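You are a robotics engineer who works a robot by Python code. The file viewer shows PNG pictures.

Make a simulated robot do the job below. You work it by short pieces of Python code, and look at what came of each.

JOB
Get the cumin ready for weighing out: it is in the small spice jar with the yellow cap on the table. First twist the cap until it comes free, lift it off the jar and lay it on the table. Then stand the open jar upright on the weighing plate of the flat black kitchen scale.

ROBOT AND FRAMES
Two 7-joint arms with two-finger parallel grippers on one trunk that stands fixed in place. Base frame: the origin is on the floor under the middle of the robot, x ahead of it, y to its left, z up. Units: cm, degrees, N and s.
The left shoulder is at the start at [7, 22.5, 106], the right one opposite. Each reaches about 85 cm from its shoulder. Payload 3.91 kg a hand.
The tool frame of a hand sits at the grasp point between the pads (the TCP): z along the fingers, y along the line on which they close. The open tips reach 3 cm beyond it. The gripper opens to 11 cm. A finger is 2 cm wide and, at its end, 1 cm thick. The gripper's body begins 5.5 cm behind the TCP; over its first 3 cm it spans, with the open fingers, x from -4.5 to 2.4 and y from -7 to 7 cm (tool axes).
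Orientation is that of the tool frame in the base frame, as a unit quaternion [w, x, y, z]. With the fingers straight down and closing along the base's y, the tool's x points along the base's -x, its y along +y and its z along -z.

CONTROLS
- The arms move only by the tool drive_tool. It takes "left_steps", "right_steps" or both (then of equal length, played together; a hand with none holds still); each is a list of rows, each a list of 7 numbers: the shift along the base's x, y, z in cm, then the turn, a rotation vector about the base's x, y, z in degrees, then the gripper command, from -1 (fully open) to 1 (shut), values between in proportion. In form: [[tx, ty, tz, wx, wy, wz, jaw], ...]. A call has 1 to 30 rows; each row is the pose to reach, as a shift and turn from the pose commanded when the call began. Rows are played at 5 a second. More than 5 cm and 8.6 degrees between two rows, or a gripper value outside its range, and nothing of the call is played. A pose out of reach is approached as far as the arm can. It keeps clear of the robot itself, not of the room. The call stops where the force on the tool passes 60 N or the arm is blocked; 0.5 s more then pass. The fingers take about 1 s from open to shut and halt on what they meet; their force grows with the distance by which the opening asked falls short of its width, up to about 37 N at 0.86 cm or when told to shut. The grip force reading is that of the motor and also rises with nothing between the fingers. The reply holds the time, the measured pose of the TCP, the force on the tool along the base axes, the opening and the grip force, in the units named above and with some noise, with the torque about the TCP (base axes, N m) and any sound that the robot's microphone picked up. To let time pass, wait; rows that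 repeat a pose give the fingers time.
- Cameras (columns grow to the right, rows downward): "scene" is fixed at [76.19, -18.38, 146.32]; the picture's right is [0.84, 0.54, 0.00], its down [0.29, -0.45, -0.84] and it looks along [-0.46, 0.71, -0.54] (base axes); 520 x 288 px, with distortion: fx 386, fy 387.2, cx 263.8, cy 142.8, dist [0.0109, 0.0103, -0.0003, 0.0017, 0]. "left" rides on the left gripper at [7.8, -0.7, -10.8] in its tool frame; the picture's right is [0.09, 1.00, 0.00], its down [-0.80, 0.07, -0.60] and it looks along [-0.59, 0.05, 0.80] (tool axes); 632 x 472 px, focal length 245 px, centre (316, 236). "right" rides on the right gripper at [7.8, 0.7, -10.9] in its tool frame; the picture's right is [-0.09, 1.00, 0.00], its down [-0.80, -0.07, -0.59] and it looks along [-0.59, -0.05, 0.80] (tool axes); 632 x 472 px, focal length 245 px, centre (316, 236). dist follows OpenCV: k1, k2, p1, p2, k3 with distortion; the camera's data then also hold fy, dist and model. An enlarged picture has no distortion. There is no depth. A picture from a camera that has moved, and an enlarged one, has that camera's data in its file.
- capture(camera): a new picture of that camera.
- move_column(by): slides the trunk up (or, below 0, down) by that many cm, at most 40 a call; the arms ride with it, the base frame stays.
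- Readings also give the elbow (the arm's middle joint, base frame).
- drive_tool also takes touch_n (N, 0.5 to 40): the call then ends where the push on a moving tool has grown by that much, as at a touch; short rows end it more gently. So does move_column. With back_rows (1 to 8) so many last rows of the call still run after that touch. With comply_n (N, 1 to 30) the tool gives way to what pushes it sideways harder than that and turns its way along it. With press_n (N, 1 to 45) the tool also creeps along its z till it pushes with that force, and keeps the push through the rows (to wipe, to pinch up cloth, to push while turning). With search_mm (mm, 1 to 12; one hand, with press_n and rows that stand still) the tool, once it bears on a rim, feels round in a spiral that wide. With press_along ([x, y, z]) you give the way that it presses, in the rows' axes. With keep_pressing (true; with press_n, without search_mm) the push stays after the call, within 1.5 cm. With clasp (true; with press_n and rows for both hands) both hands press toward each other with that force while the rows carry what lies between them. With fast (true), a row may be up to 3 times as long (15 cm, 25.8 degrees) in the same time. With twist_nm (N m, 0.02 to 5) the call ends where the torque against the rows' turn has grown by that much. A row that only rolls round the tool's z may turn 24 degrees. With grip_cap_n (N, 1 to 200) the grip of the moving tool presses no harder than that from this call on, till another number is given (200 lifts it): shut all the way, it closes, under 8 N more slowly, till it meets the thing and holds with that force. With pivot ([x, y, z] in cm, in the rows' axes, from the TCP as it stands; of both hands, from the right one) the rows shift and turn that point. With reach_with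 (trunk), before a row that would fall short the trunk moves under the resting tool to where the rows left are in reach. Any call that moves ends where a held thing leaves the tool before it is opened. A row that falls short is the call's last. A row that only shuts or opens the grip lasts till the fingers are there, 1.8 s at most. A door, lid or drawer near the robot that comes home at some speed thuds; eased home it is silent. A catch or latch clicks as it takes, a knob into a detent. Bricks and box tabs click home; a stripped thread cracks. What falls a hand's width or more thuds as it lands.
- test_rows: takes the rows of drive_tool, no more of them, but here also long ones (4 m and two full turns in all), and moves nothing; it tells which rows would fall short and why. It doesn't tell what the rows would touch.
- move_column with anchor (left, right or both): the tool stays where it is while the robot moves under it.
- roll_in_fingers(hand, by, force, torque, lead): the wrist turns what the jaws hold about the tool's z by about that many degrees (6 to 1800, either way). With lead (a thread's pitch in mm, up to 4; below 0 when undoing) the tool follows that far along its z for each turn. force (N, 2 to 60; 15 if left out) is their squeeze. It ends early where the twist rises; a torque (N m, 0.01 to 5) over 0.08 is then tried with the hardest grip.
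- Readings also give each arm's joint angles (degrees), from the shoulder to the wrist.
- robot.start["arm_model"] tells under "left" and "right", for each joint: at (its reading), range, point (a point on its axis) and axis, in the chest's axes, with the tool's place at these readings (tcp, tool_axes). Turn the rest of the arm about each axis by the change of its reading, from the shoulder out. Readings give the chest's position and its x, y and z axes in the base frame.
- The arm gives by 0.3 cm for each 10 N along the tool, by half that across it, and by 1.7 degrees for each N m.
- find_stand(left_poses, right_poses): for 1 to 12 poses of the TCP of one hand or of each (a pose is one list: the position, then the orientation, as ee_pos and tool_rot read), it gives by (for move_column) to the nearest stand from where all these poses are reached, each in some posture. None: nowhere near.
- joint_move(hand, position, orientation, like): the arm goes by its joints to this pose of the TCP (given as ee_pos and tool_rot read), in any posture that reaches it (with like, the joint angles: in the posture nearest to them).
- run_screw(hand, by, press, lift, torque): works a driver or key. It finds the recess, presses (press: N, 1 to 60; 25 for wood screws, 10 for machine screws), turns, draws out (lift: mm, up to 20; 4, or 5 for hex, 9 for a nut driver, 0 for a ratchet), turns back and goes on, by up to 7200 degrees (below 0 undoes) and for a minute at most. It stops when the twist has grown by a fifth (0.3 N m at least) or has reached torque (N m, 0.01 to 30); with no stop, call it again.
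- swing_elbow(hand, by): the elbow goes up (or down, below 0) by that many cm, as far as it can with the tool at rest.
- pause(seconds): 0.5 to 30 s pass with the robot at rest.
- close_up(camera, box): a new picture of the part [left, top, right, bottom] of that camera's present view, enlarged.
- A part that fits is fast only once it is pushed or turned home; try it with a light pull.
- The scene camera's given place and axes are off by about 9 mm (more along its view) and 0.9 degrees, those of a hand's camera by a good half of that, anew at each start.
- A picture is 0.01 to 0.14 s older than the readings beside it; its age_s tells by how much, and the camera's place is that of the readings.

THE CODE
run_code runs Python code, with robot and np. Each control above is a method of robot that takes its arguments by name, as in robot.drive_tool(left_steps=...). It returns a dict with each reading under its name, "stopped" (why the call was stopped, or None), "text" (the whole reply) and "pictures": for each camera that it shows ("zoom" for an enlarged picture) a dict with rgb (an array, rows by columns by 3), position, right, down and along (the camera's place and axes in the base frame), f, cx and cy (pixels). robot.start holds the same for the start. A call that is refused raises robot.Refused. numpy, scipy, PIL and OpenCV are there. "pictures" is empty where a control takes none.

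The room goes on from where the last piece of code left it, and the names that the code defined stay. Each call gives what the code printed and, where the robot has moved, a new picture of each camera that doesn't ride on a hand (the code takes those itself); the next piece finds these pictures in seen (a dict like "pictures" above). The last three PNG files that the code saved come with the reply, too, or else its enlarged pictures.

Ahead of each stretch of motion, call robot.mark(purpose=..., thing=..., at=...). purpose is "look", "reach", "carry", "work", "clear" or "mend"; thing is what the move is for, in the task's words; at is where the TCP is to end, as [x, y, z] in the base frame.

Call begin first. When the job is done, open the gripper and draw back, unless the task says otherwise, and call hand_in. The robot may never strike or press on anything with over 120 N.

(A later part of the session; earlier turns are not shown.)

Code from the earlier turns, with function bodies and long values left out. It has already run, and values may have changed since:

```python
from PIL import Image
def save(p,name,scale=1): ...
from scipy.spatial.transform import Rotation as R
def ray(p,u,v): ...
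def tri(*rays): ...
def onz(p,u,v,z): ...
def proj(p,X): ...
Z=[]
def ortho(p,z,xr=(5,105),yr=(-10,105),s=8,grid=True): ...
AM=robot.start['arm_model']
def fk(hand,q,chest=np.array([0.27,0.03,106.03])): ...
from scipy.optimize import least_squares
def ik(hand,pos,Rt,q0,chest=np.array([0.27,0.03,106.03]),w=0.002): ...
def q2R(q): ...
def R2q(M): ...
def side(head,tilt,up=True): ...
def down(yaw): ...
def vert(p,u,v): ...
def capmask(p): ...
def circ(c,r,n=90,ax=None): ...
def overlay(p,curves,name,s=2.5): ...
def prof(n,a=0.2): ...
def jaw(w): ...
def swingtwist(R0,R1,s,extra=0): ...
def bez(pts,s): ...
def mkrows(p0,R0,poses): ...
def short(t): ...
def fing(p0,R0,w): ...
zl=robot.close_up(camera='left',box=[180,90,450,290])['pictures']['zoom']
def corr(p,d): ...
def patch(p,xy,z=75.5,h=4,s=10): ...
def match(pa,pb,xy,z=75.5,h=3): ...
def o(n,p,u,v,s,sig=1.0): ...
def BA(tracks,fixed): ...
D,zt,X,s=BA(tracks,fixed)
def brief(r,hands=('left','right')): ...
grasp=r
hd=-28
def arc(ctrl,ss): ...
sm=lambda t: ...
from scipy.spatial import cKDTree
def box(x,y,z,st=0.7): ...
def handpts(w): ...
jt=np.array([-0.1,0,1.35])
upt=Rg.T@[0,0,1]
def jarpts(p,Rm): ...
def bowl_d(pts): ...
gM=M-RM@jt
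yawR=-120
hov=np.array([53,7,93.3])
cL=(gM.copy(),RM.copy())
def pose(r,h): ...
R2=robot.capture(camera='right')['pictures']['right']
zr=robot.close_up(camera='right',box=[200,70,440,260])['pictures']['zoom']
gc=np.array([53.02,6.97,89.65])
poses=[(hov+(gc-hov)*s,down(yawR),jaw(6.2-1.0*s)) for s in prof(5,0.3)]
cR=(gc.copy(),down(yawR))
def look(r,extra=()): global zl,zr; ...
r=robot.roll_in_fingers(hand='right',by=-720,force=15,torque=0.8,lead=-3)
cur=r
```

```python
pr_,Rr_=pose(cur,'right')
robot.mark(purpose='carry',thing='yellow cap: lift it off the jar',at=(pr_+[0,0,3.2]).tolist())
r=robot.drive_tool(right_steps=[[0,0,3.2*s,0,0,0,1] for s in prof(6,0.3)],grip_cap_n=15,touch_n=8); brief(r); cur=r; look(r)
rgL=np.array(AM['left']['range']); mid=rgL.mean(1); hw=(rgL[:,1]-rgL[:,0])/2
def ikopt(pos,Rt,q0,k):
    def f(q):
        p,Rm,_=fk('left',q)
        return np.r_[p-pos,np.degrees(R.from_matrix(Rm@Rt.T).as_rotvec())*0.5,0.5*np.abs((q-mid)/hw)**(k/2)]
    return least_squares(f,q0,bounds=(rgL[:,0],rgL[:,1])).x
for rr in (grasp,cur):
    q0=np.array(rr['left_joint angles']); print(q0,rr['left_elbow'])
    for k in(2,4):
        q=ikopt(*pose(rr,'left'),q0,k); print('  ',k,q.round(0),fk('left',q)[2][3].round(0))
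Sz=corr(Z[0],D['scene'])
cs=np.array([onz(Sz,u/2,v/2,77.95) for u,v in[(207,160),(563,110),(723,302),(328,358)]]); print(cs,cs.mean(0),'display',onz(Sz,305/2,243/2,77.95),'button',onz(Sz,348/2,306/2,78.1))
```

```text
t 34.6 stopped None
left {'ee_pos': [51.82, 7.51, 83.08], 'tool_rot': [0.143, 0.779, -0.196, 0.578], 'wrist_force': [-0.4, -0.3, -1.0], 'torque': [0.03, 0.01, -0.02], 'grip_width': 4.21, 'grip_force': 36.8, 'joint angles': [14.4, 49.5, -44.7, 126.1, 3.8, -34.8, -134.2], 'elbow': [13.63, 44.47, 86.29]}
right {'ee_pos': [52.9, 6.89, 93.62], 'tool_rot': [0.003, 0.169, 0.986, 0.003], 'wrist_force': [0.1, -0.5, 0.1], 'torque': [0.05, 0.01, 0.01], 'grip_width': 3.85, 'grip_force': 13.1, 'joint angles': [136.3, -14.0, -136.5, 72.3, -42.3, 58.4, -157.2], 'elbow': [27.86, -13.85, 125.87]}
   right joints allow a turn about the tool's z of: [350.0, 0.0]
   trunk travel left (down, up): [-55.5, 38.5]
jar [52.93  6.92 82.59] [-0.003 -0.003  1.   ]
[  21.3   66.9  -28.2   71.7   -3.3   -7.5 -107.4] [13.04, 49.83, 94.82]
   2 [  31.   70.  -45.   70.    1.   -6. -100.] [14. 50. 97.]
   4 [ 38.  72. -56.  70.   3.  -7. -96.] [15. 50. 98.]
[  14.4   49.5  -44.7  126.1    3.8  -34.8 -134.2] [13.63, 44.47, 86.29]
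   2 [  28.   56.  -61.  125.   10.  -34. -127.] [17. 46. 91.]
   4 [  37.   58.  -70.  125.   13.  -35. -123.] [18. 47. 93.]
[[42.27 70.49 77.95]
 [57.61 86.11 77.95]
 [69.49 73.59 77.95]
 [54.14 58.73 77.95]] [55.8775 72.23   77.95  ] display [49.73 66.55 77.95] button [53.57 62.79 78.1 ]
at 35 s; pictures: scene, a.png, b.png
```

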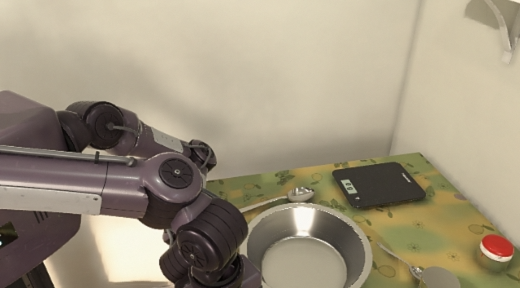

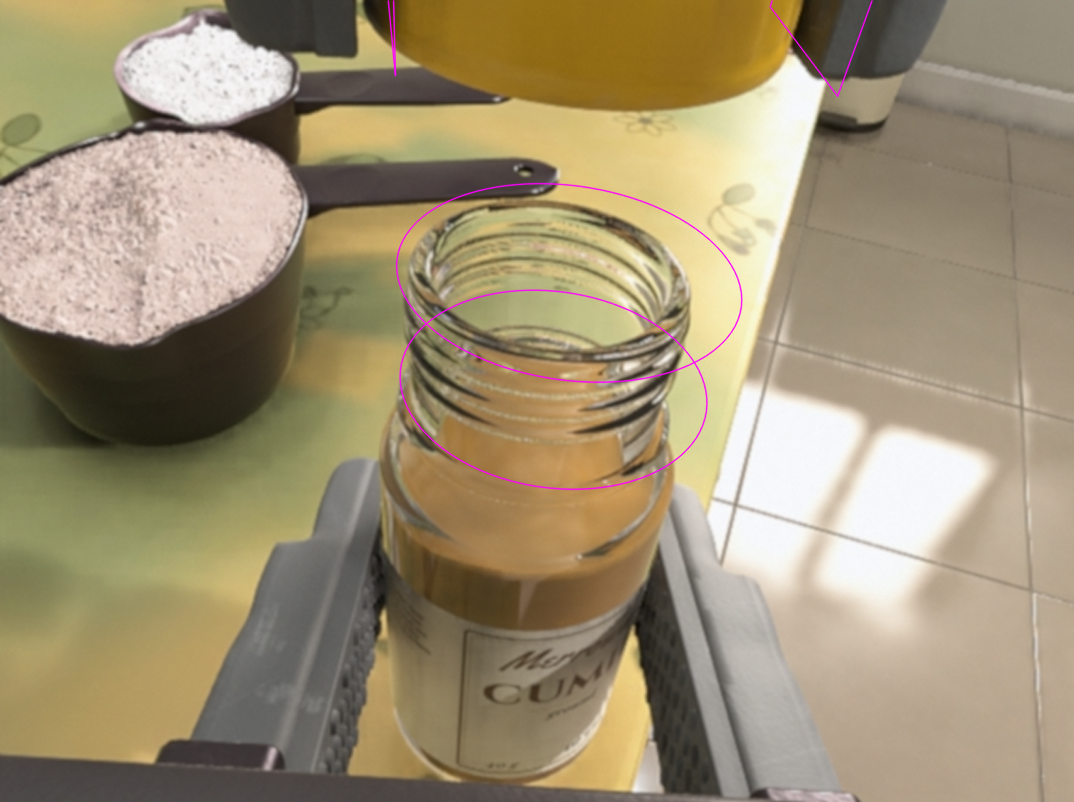

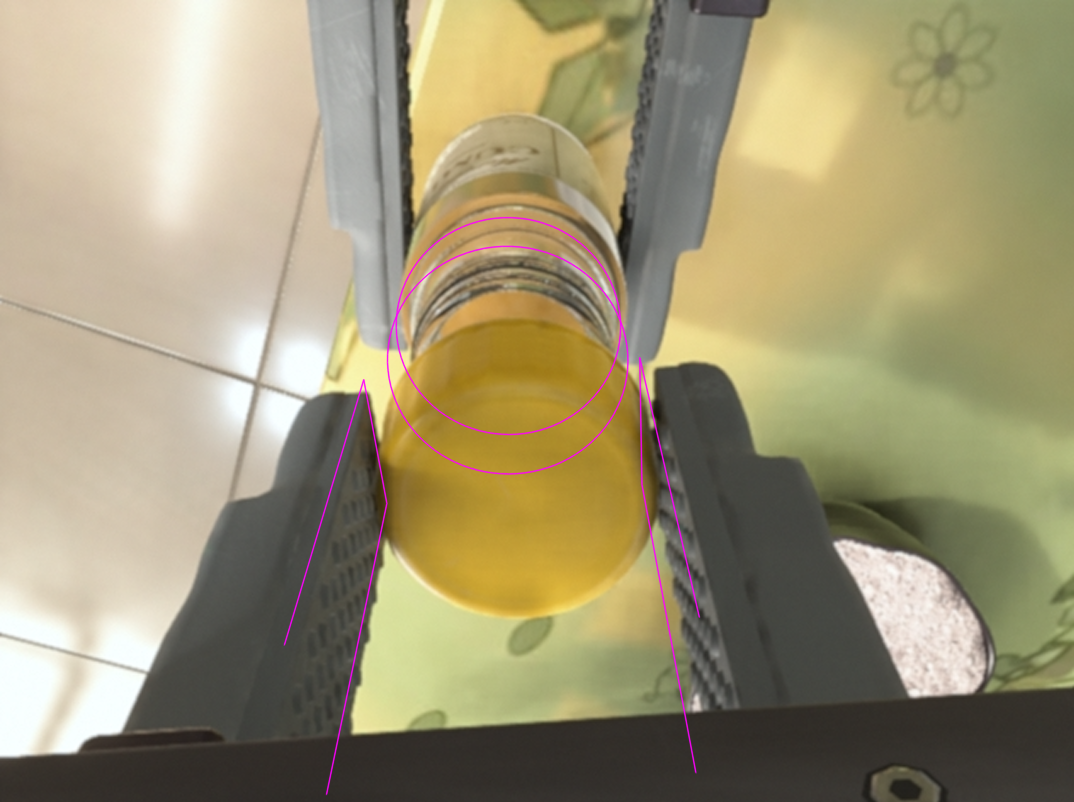

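```python
pr_,Rr_=pose(cur,'right'); pr_=np.array([52.87,6.88,93.6]); cR=(pr_,Rr_)
T=np.array([56.9,73.2,82.4]); hT=36; RT=side(hT,17); gT=T-RT@jt; hovT=gT+[0,0,1.5]
ss=prof(30,0.35)
ctrl=[gM,gM+[-2,7,3],[51,18,100],[54,48,96],hovT+[-1,-4,7],hovT]
pl,ln=arc(ctrl,ss); print(ln)
posesL=[(p,side(hd+(hT-hd)*sm((s+.02)/1.0),17),1) for p,s in zip(pl,ss)]
capT=np.array([56.5,7.3,80.3]); yawC=-65
sr=np.r_[np.zeros(11),prof(16,0.35),np.ones(3)]
pr,_=arc([pr_,[55,7,87],capT+[0,0,3],capT],sr)
posesR=[(p,swingtwist(Rr_,down(yawC),s)[0],1) for p,s in zip(pr,sr)]
out=[];q=np.array(cur['left_joint angles']);q2=q.copy()
for (a,Ra,_),(b,Rb,j) in zip(posesL,posesR):
    A=np.vstack([handpts(4.2)@Ra.T+a,jarpts(a,Ra)]);B=handpts(3.85)@Rb.T+b
    q,e=ik('left',a,Ra,q); q2=ikopt(a,Ra,q2,2)
    out.append((*a,cKDTree(A).query(B)[0].min(),bowl_d(A),bowl_d(fk('left',q)[2][4:6]),*fk('left',q)[2][3],fk('left',q2)[2][3][2]))
np.set_printoptions(suppress=True,linewidth=150);print(np.array(out).round(1))
rl,rr_=mkrows(*cL,posesL),mkrows(*cR,posesR)
print(robot.test_rows(left_steps=rl,right_steps=rr_)['text'])
print(robot.test_rows(left_steps=mkrows(*cL,posesL[1::2]+[(gT-[0,0,.7],RT,1)]*2),right_steps=mkrows(*cR,posesR[1::2]+[(capT-[0,0,2],down(yawC),1),(capT+[0,0,4],down(yawC),1)]))['text'])
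```

```text
70.33504825601466
[[ 51.8   8.   83.1   2.2   4.2  11.4  13.3  44.7  87.   90.9]
 [ 51.6   8.6  83.4   1.8   3.8  11.4  13.1  45.2  87.5  91.4]
 [ 51.4   9.5  84.    1.2   3.3  11.5  12.7  45.9  88.4  92.1]
 [ 51.2  10.5  84.8   0.4   2.8  11.8  12.4  46.8  89.5  93. ]
 [ 51.1  11.8  85.9   0.2   2.6  12.2  12.   47.8  90.9  94.3]
 [ 51.   13.4  87.2   0.6   3.3  12.6  11.6  48.9  92.8  95.8]
 [ 51.   15.3  88.5   2.1   3.7  13.2  11.   50.   95.1  97.8]
 [ 51.1  17.6  89.9   2.7   2.5  14.   10.3  51.1  98.1 100.2]
 [ 51.2  20.3  91.1   5.2   3.   14.7   9.5  52.  102.1 103.2]
 [ 51.5  23.3  92.2   7.7   4.1  15.5   8.7  52.4 106.7 106.3]
 [ 51.7  26.6  93.   10.8   5.   16.1   7.9  52.1 110.5 108.6]
 [ 52.   29.8  93.6  12.7   5.5  16.5   7.   51.6 113.2 110.2]
 [ 52.3  33.1  94.   15.1   5.9  16.8   6.3  51.1 114.9 111.3]
 [ 52.6  36.4  94.2  17.7   6.1  16.9   5.8  50.7 116.  112.1]
 [ 52.9  39.7  94.2  19.8   6.1  16.9   5.5  50.5 116.5 112.5]
 [ 53.2  43.1  94.1  21.8   6.   16.7   5.4  50.4 116.7 112.7]
 [ 53.4  46.4  93.8  23.9   5.7  16.5   5.4  50.5 116.6 112.8]
 [ 53.7  49.7  93.4  26.1   5.3  16.2   5.6  50.6 116.2 112.6]
 [ 54.   52.9  92.9  28.3   5.2  15.8   5.9  50.9 115.5 112.3]
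 [ 54.3  56.2  92.2  30.1   6.7  15.4   6.2  51.2 114.6 111.8]
 [ 54.5  59.4  91.4  31.7   7.5  15.    6.7  51.5 113.5 111.1]
 [ 54.8  62.2  90.6  33.4   8.   14.8   7.1  51.8 112.3 110.3]
 [ 55.   64.7  89.7  35.    8.5  14.8   7.5  52.  110.9 109.5]
 [ 55.2  66.8  88.8  36.5   9.   15.    7.8  52.2 109.6 108.5]
 [ 55.3  68.6  87.9  37.9   9.8  15.2   8.2  52.3 108.2 107.6]
 [ 55.5  70.   86.9  39.1  10.5  15.5   8.5  52.4 106.9 106.6]
 [ 55.6  71.1  86.1  40.   11.2  15.7   8.7  52.4 105.8 105.7]
 [ 55.7  71.8  85.3  40.6  11.7  15.8   9.   52.3 104.8 104.9]
 [ 55.8  72.2  84.7  41.   12.   15.9   9.2  52.3 104.1 104.3]
 [ 55.9  72.5  84.4  41.2  12.1  15.9   9.3  52.2 103.7 104. ]]
every row is in reach
every row is in reach
at 35 s; pictures: scene
```

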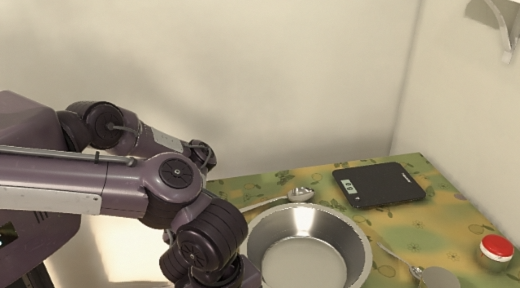

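```python
ss=prof(30,0.35)
ctrl=[gM,gM+[-2,5,4],[51,16,102],[54,48,97],hovT+[-1,-4,7],hovT]
pl,ln=arc(ctrl,ss); print(ln)
posesL=[(p,side(hd+(hT-hd)*(s*(1.3-0.3*s)),17),1) for p,s in zip(pl,ss)]
n=22;t=(np.arange(n)+.5)/n; v=np.minimum(np.minimum(1,t/.12+.1),(1-t)/.6+.08); sr=np.r_[np.cumsum(v)/v.sum(),np.ones(8)]
pr,_=arc([pr_,[55,1.5,94.5],[58,2,88],capT+[0,0,4],capT],sr)
posesR=[(p,swingtwist(Rr_,down(yawC),sm(s))[0],1) for p,s in zip(pr,sr)]
out=[]
for (a,Ra,_),(b,Rb,j) in zip(posesL,posesR):
    A=np.vstack([handpts(4.2)@Ra.T+a,jarpts(a,Ra)]);B=handpts(3.85)@Rb.T+b
    out.append((*a,*b,cKDTree(A).query(B)[0].min(),bowl_d(A)))
print(np.array(out).round(1))
rl,rr_=mkrows(*cL,posesL),mkrows(*cR,posesR)
print(robot.test_rows(left_steps=rl,right_steps=rr_)['text'])
Image.fromarray(ortho(corr(R2,D['right']),76,xr=(30,85),yr=(-20,35),s=14)).save('a.png')
```

```text
71.59984722494472
[[51.8  7.9 83.2 53.   6.6 93.6  2.1  4.3]
 [51.6  8.4 83.7 53.3  5.9 93.7  1.6  4.2]
 [51.4  9.1 84.5 53.9  4.9 93.5  0.7  4. ]
 [51.2 10.  85.5 54.5  4.1 93.   1.1  3.9]
 [51.1 11.2 86.8 55.1  3.6 92.2  3.   3.9]
 [51.  12.7 88.2 55.6  3.4 91.2  3.9  4.6]
 [51.  14.5 89.7 56.   3.4 90.2  4.8  5. ]
 [51.1 16.8 91.1 56.3  3.7 89.1  4.4  3.9]
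 [51.3 19.5 92.5 56.6  4.  88.   5.   4.4]
 [51.5 22.6 93.6 56.7  4.5 87.   6.2  5.5]
 [51.8 25.9 94.3 56.7  5.  86.   7.9  6.3]
 [52.1 29.2 94.9 56.8  5.5 85.1  9.8  6.8]
 [52.3 32.6 95.2 56.7  5.9 84.3 12.   7.1]
 [52.6 36.  95.3 56.7  6.3 83.6 14.3  7.2]
 [52.9 39.4 95.2 56.6  6.6 82.9 16.8  7.1]
 [53.2 42.7 95.  56.6  6.9 82.3 19.5  6.9]
 [53.5 46.1 94.6 56.6  7.  81.8 22.2  6.5]
 [53.7 49.4 94.1 56.5  7.2 81.3 24.8  6. ]
 [54.  52.7 93.5 56.5  7.2 81.  27.3  5.7]
 [54.3 56.  92.7 56.5  7.3 80.7 29.9  6.9]
 [54.5 59.2 91.9 56.5  7.3 80.4 32.6  8. ]
 [54.8 62.1 90.9 56.5  7.3 80.3 35.1  8.3]
 [55.  64.6 89.9 56.5  7.3 80.3 36.8  8.9]
 [55.2 66.7 88.9 56.5  7.3 80.3 38.   9.4]
 [55.3 68.5 88.  56.5  7.3 80.3 39.  10. ]
 [55.5 70.  87.  56.5  7.3 80.3 39.8 10.7]
 [55.6 71.  86.1 56.5  7.3 80.3 40.5 11.3]
 [55.7 71.8 85.4 56.5  7.3 80.3 40.9 11.7]
 [55.8 72.2 84.8 56.5  7.3 80.3 41.1 12. ]
 [55.9 72.5 84.4 56.5  7.3 80.3 41.2 12.1]]
every row is in reach
at 35 s; pictures: scene, a.png
```

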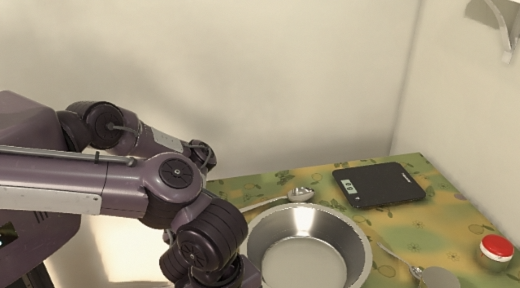

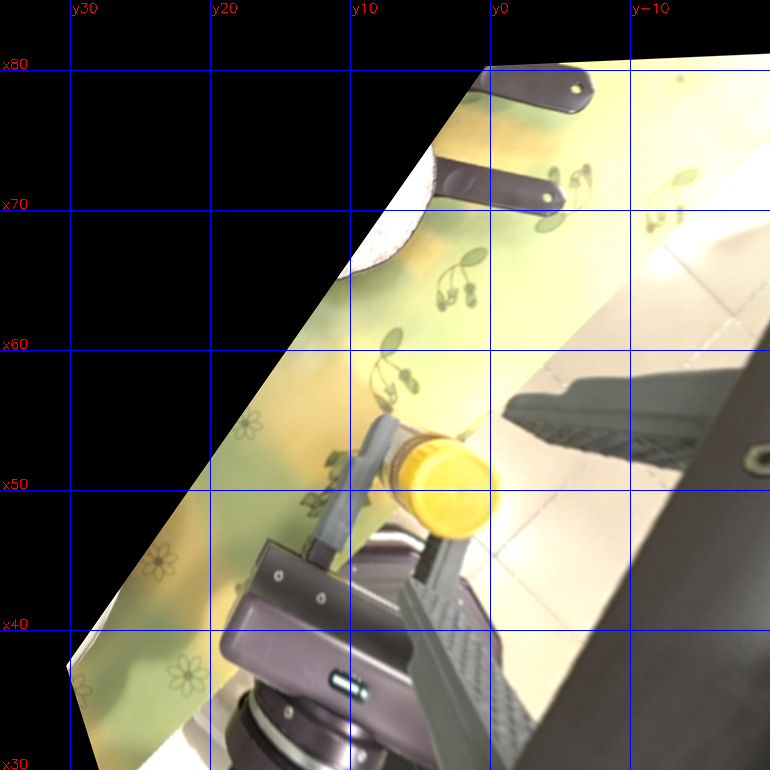

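```python
ctrl=[gM,gM+[-2,6,0.5],[51,15,104],[54,48,97],hovT+[-1,-4,7],hovT]
ss=np.r_[0,prof(29,0.35)]
pl,ln=arc(ctrl,ss)
posesL=[(p,side(hd+(hT-hd)*(s*(1.3-0.3*s)),17),1) for p,s in zip(pl,ss)]
capT=np.array([56.0,7.7,80.0]); yawC=-58
pr,_=arc([pr_,[55,2,96.5],[58,1.5,89],capT+[0,0,4],capT],sr)
posesR=[(p,swingtwist(Rr_,down(yawC),sm(s))[0],1) for p,s in zip(pr,sr)]
out=[]
for (a,Ra,_),(b,Rb,j) in zip(posesL,posesR):
    A=np.vstack([handpts(4.2)@Ra.T+a,jarpts(a,Ra)]);B=handpts(3.85)@Rb.T+b
    out.append((cKDTree(A).query(B)[0].min(),bowl_d(A)))
out=np.array(out);print(out.T.round(1))
rl,rr_=mkrows(*cL,posesL),mkrows(*cR,posesR)
t=robot.test_rows(left_steps=rl,right_steps=rr_)['text'];print(t)
if 'every row' in t and out[:,0].min()>1.5 and out[:,1].min()>2.8:
    robot.mark(purpose='carry',thing='yellow cap to the table, open jar toward the kitchen scale',at=(capT-[0,0,1]).tolist())
    r=robot.drive_tool(left_steps=rl,right_steps=rr_); brief(r); cur=r
    cL=(hovT.copy(),RT.copy()); cR=(capT.copy(),down(yawC))
    L3=robot.capture(camera='left')['pictures']['left'];R3=robot.capture(camera='right')['pictures']['right']
    save(L3,'a.png',1.7);save(R3,'b.png',1.7)
```

```text
[[ 2.5  2.7  2.5  1.8  2.7  4.3  4.7  5.4  4.3  5.   6.3  8.  10.2 12.6 15.2 17.9 20.7 23.3 26.  28.7 31.6 34.2 35.8 37.1 38.2 39.1 39.8 40.3 40.5
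  40.7]
 [ 4.5  4.2  3.9  3.5  3.1  3.   3.9  4.   3.1  4.3  5.5  6.4  6.9  7.2  7.3  7.2  6.9  6.4  5.8  6.5  7.8  8.2  8.8  9.3  9.9 10.6 11.2 11.7 12.
  12.1]]
every row is in reach
t 41.7 stopped None
left {'ee_pos': [55.74, 72.43, 84.53], 'tool_rot': [-0.185, 0.765, 0.246, 0.565], 'wrist_force': [-0.3, 0.4, -2.1], 'torque': [-0.03, 0.0, 0.04], 'grip_width': 4.21, 'grip_force': 36.8, 'joint angles': [8.2, 89.2, -33.2, 78.4, 4.7, -23.1, -78.3], 'elbow': [8.97, 52.68, 104.93]}
right {'ee_pos': [55.92, 7.73, 80.03], 'tool_rot': [0.002, 0.482, 0.876, 0.0], 'wrist_force': [0.3, 0.3, -0.3], 'torque': [0.02, 0.03, -0.01], 'grip_width': 3.85, 'grip_force': 12.7, 'joint angles': [109.8, -16.3, -130.6, 55.3, -59.6, 40.6, -136.2], 'elbow': [33.91, -12.65, 114.59]}
   left joints allow a turn about the tool's z of: [90.0, -360.0]
   right joints allow a turn about the tool's z of: [330.0, -50.0]
   trunk travel left (down, up): [-55.5, 38.5]
at 42 s; pictures: scene, a.png, b.png
```

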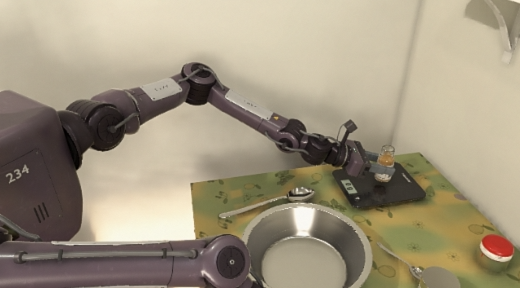

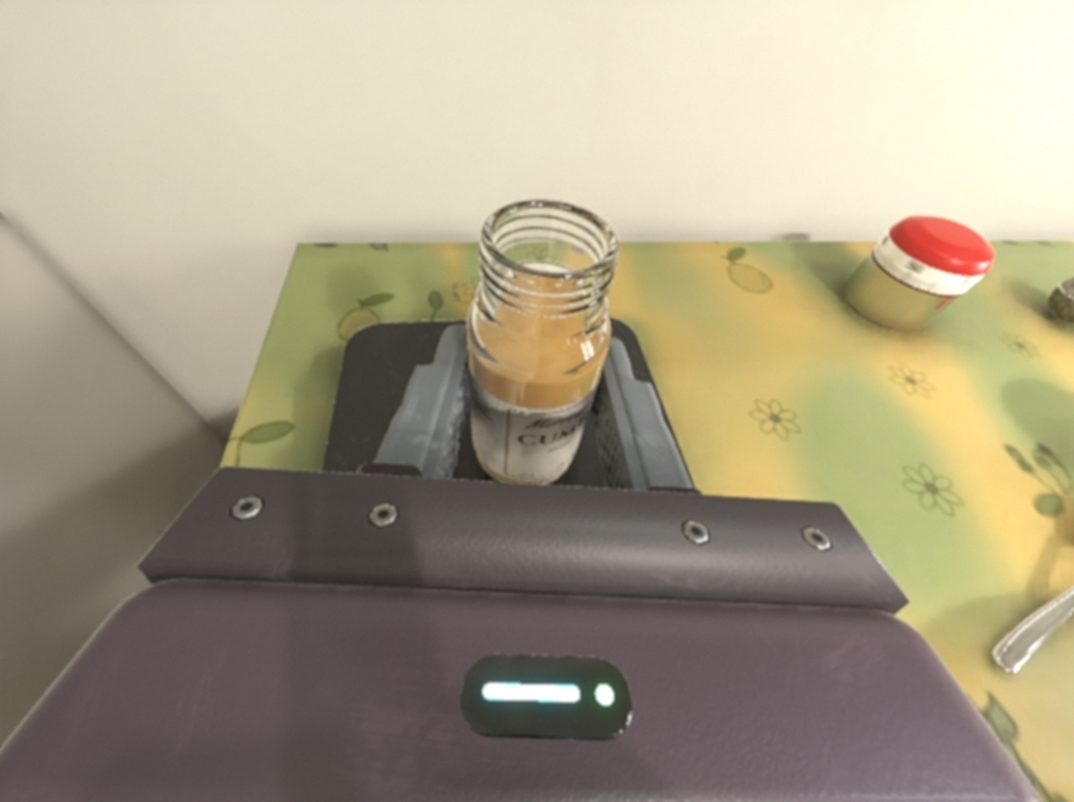

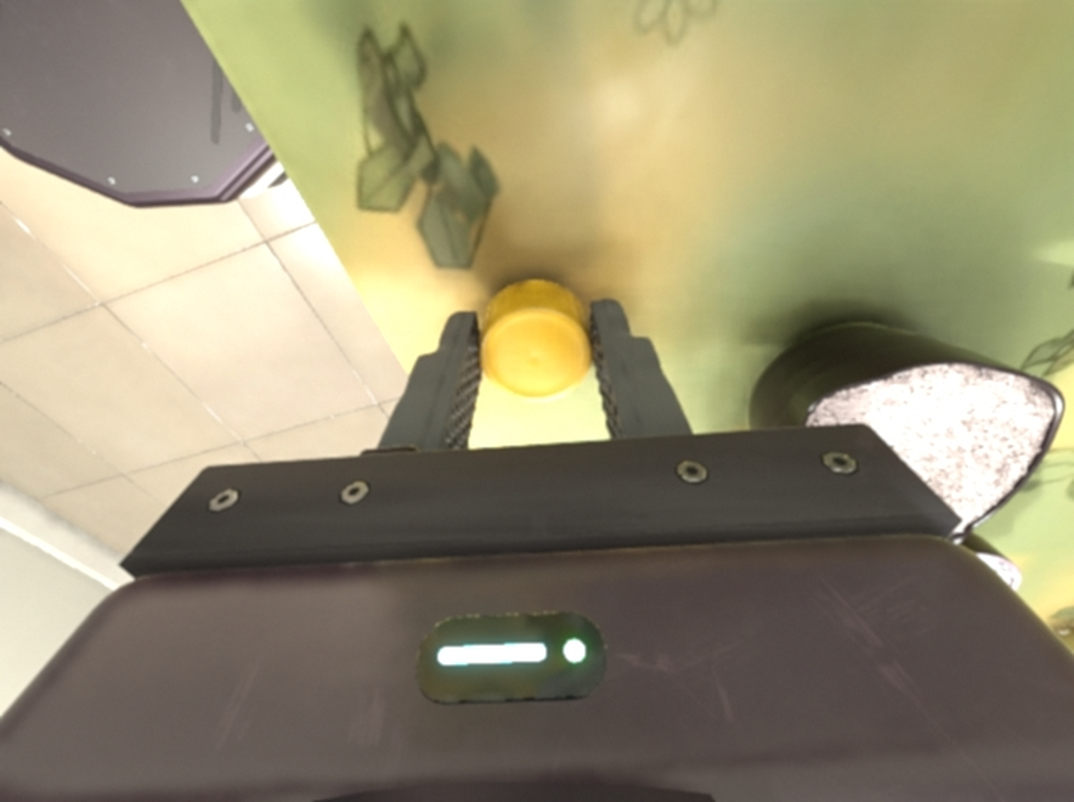

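```python
robot.mark(purpose='carry',thing='yellow cap: lay it on the table',at=[56,7.7,79.0])
r=robot.drive_tool(right_steps=[[0,0,-0.22*(i+1),0,0,0,1] for i in range(9)],touch_n=2.5); brief(r,['right']); cur=r
save(robot.close_up(camera='right',box=[200,90,440,280])['pictures']['zoom'],'a.png',1.5)
```

```text
t 43.5 stopped stopped in row 7 (right hand): the force on the tool changed by as much as was asked; the commanded pose now lies on the row's line, as far along as the tool got
right {'ee_pos': [55.87, 7.77, 79.11], 'tool_rot': [0.002, 0.482, 0.876, 0.0], 'wrist_force': [-0.1, -0.6, 0.2], 'torque': [0.03, 0.02, -0.03], 'grip_width': 3.85, 'grip_force': 13.2, 'joint angles': [108.7, -16.5, -131.2, 55.1, -58.7, 40.1, -135.8], 'elbow': [34.19, -12.65, 113.99]}
   right joints allow a turn about the tool's z of: [330.0, -50.0]
   trunk travel left (down, up): [-55.5, 38.5]
   stopped in row 7 (right hand): the force on the tool changed by as much as was asked; the commanded pose now lies on the row's line, as far along as the tool got
at 44 s; pictures: scene, a.png
```

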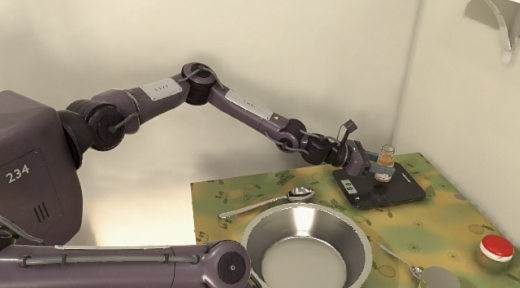

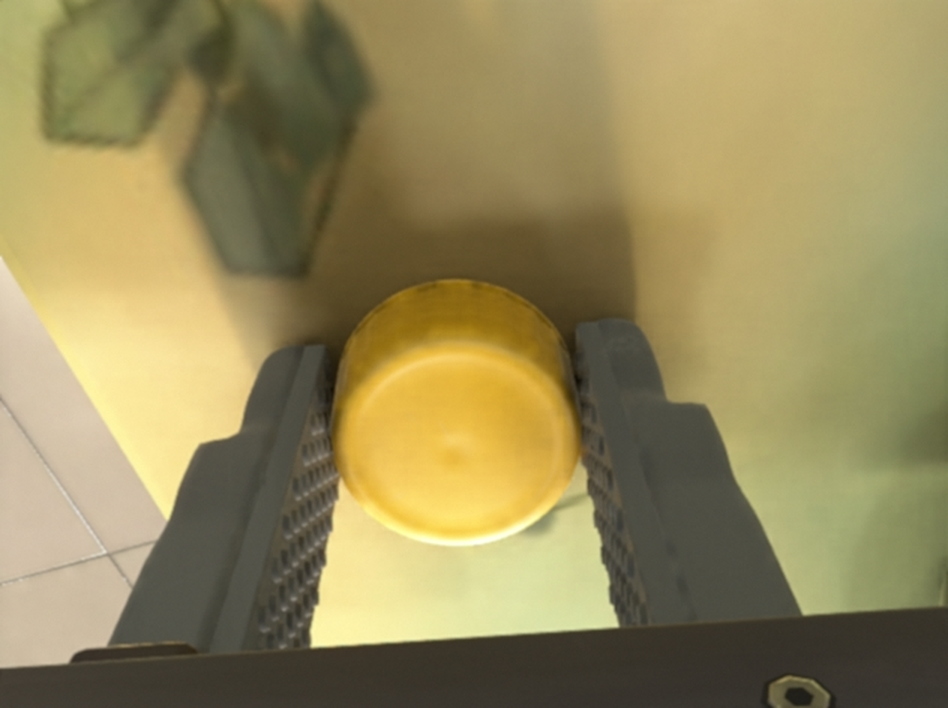

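```python
robot.mark(purpose='clear',thing='yellow cap',at=[50,3.7,94])
r=robot.drive_tool(right_steps=[[0,0,0,0,0,0,jaw(5.8)]]); print(r['stopped'],r['right_grip_width'])
assert r['right_grip_width']>5
pp,_=arc([[0,0,0],[0,0,8],[-6,-4,15]],prof(11,0.35))
r=robot.drive_tool(right_steps=[[*map(float,p),0,0,0,jaw(5.8)] for p in pp]); brief(r,['right'])
save(robot.capture(camera='right')['pictures']['right'],'a.png',1.5)
robot.mark(purpose='carry',thing='open cumin jar: stand it on the weighing plate of the scale',at=gT.tolist())
r=robot.drive_tool(left_steps=[[0,0,-z,0,0,0,1] for z in(0.4,0.8,1.05,1.25,1.4,1.55,1.7,1.85,2.0,2.15,2.3,2.45)],touch_n=2.5); brief(r,['left']); cur=r
print('up',pose(r,'left')[1]@upt)
save(robot.close_up(camera='scene',box=[320,135,440,215])['pictures']['zoom'],'b.png',2.3)
```

```text
None 5.74
t 47.0 stopped None
right {'ee_pos': [49.98, 3.84, 94.13], 'tool_rot': [0.001, 0.482, 0.876, -0.001], 'wrist_force': [0.2, -0.5, -0.3], 'torque': [0.01, 0.0, 0.04], 'grip_width': 5.74, 'grip_force': 0.1, 'joint angles': [129.3, -1.7, -118.2, 78.4, -69.8, 43.9, -134.2], 'elbow': [30.81, -20.02, 124.19]}
   right joints allow a turn about the tool's z of: [310.0, -70.0]
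   trunk travel left (down, up): [-55.5, 38.5]
t 49.6 stopped stopped in row 11 (left hand): the force on the tool changed by as much as was asked; the commanded pose now lies on the row's line, as far along as the tool got
left {'ee_pos': [55.7, 72.45, 82.77], 'tool_rot': [-0.184, 0.765, 0.246, 0.566], 'wrist_force': [0.3, -0.2, -0.7], 'torque': [0.05, -0.03, 0.02], 'grip_width': 4.21, 'grip_force': 36.9, 'joint angles': [8.1, 86.5, -33.4, 76.6, 6.3, -22.6, -80.5], 'elbow': [8.99, 52.41, 103.1]}
   left joints allow a turn about the tool's z of: [90.0, -360.0]
   trunk travel left (down, up): [-55.5, 38.5]
   stopped in row 11 (left hand): the force on the tool changed by as much as was asked; the commanded pose now lies on the row's line, as far along as the tool got
up [ 0.00108023 -0.00297878  0.99999498]
at 50 s; pictures: scene, a.png, b.png
```

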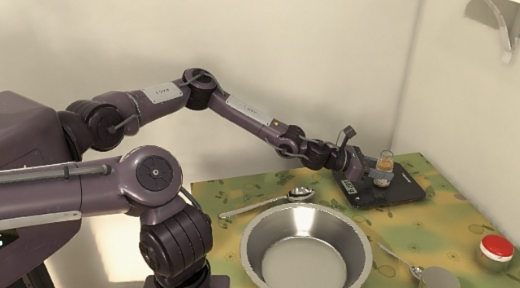

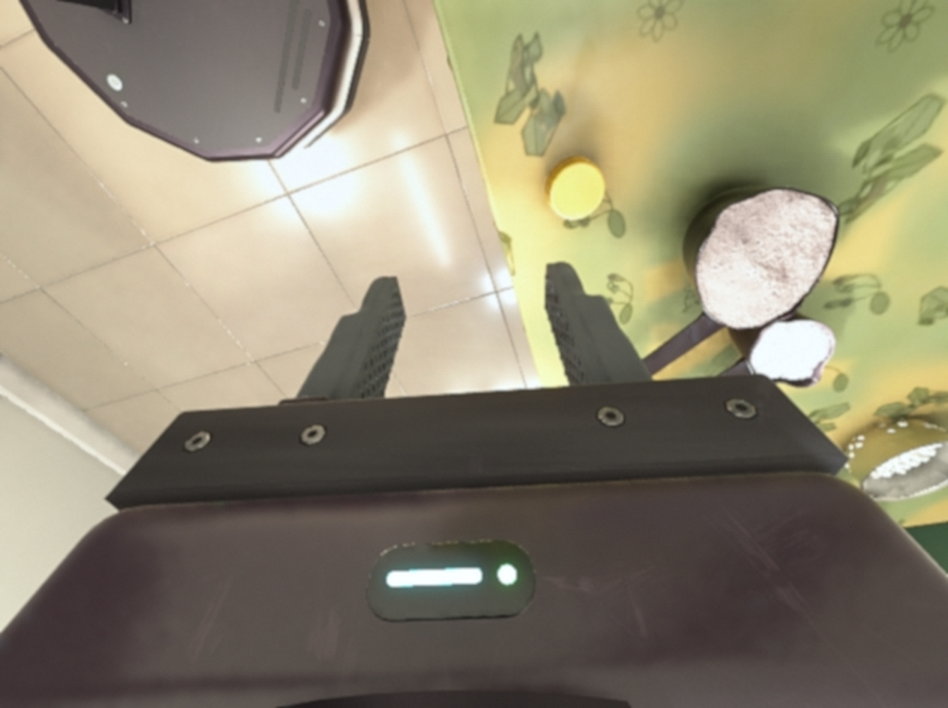

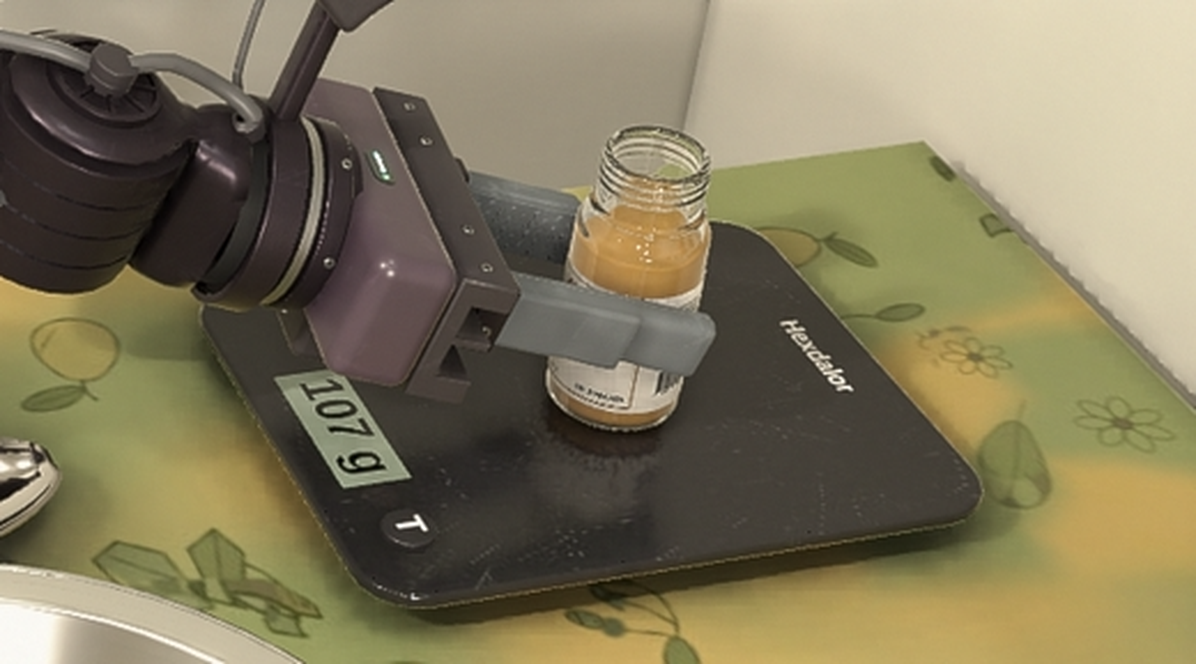

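```python
back=-13*RT[:,2]+[0,0,6]
robot.mark(purpose='clear',thing='open cumin jar on the scale',at=(np.array(cur['left_ee_pos'])+back).tolist())
r=robot.drive_tool(left_steps=[[0,0,0,0,0,0,jaw(7.5)]]); print(r['stopped'],r['left_grip_width'])
assert r['left_grip_width']>6.5
pp,_=arc([[0,0,0],-7*RT[:,2],back],prof(12,0.35))
r=robot.drive_tool(left_steps=[[*map(float,p),0,0,0,jaw(7.5)] for p in pp]); brief(r,['left']); cur=r
save(robot.capture(camera='left')['pictures']['left'],'a.png',1.5)
save(robot.close_up(camera='scene',box=[320,135,440,215])['pictures']['zoom'],'b.png',2.3)
save(robot.capture(camera='right')['pictures']['right'],'c.png',1.5)
```

```text
None 7.52
t 53.7 stopped None
left {'ee_pos': [45.52, 65.16, 92.51], 'tool_rot': [-0.185, 0.765, 0.246, 0.566], 'wrist_force': [-0.5, -0.2, 0.0], 'torque': [0.02, -0.02, 0.03], 'grip_width': 7.52, 'grip_force': 0.0, 'joint angles': [11.7, 126.7, -55.9, 112.5, 13.3, -32.9, -52.5], 'elbow': [4.75, 47.39, 122.51]}
   left joints allow a turn about the tool's z of: [140.0, -250.0]
   trunk travel left (down, up): [-55.5, 38.5]
at 54 s; pictures: scene, a.png, b.png, c.png
```

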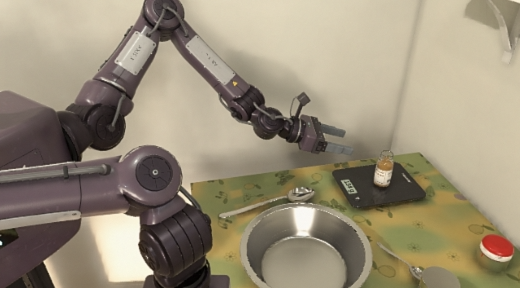

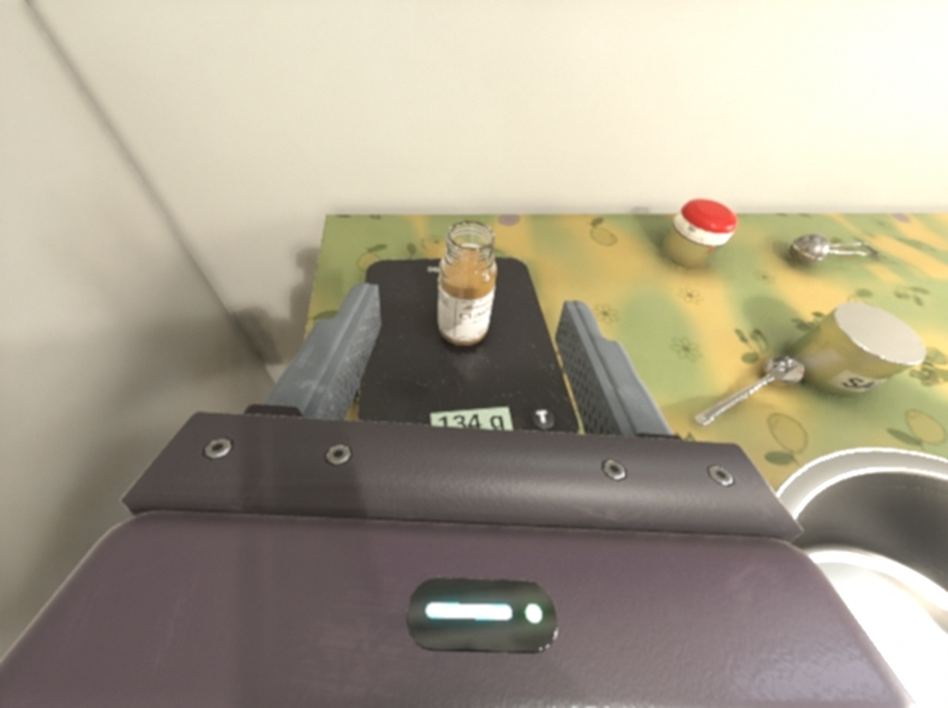

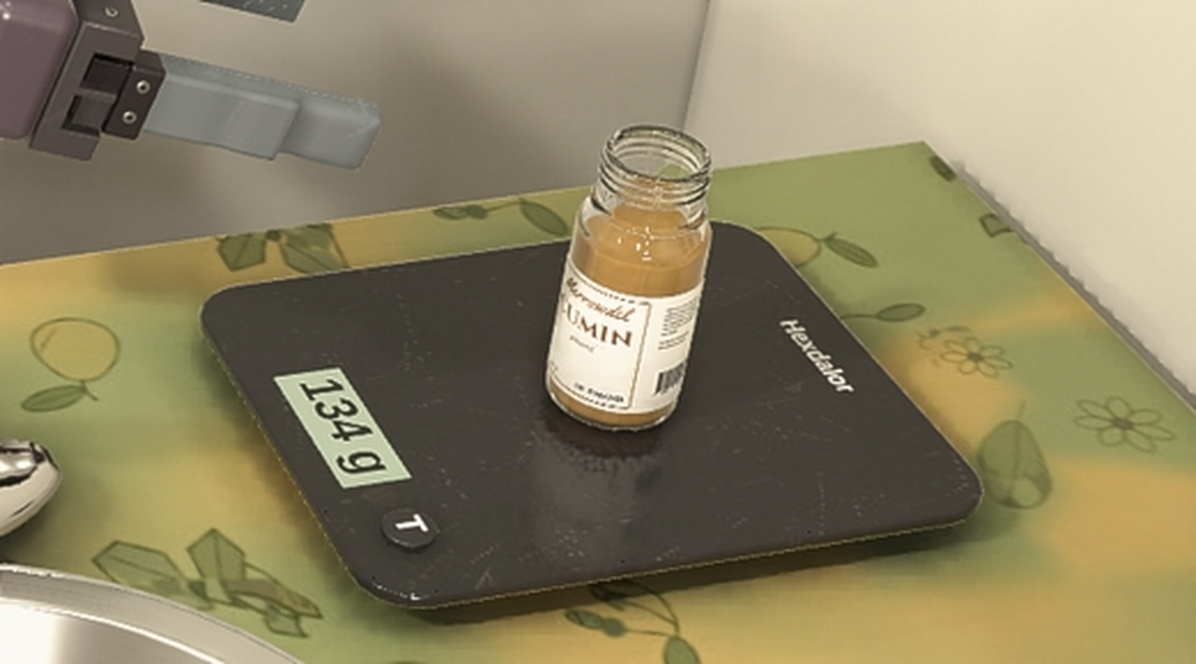

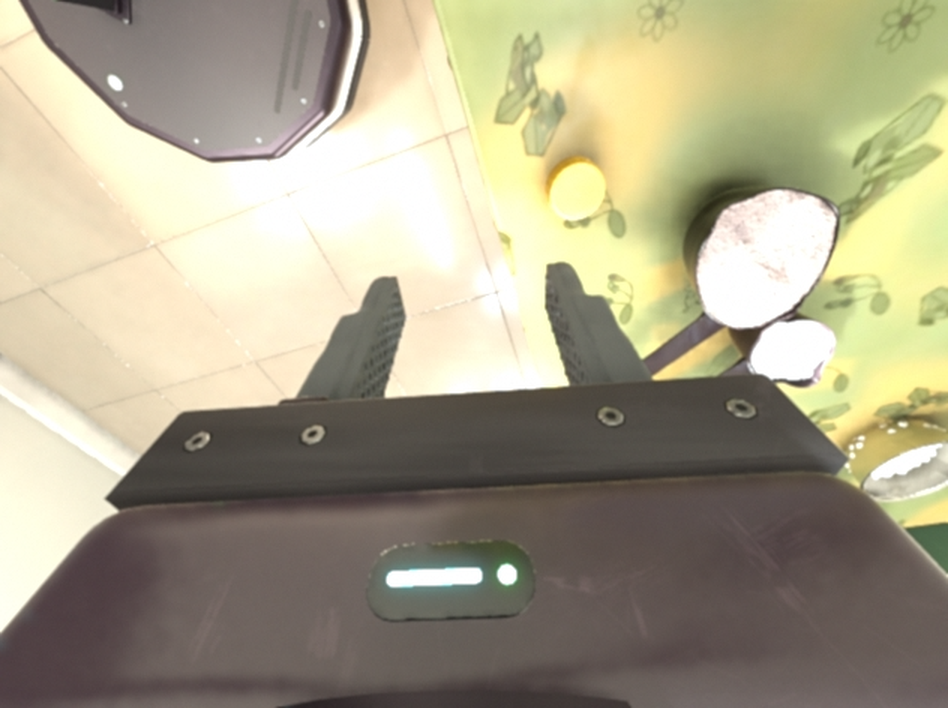

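Request:
hand_in()

```text
Handed in.
```

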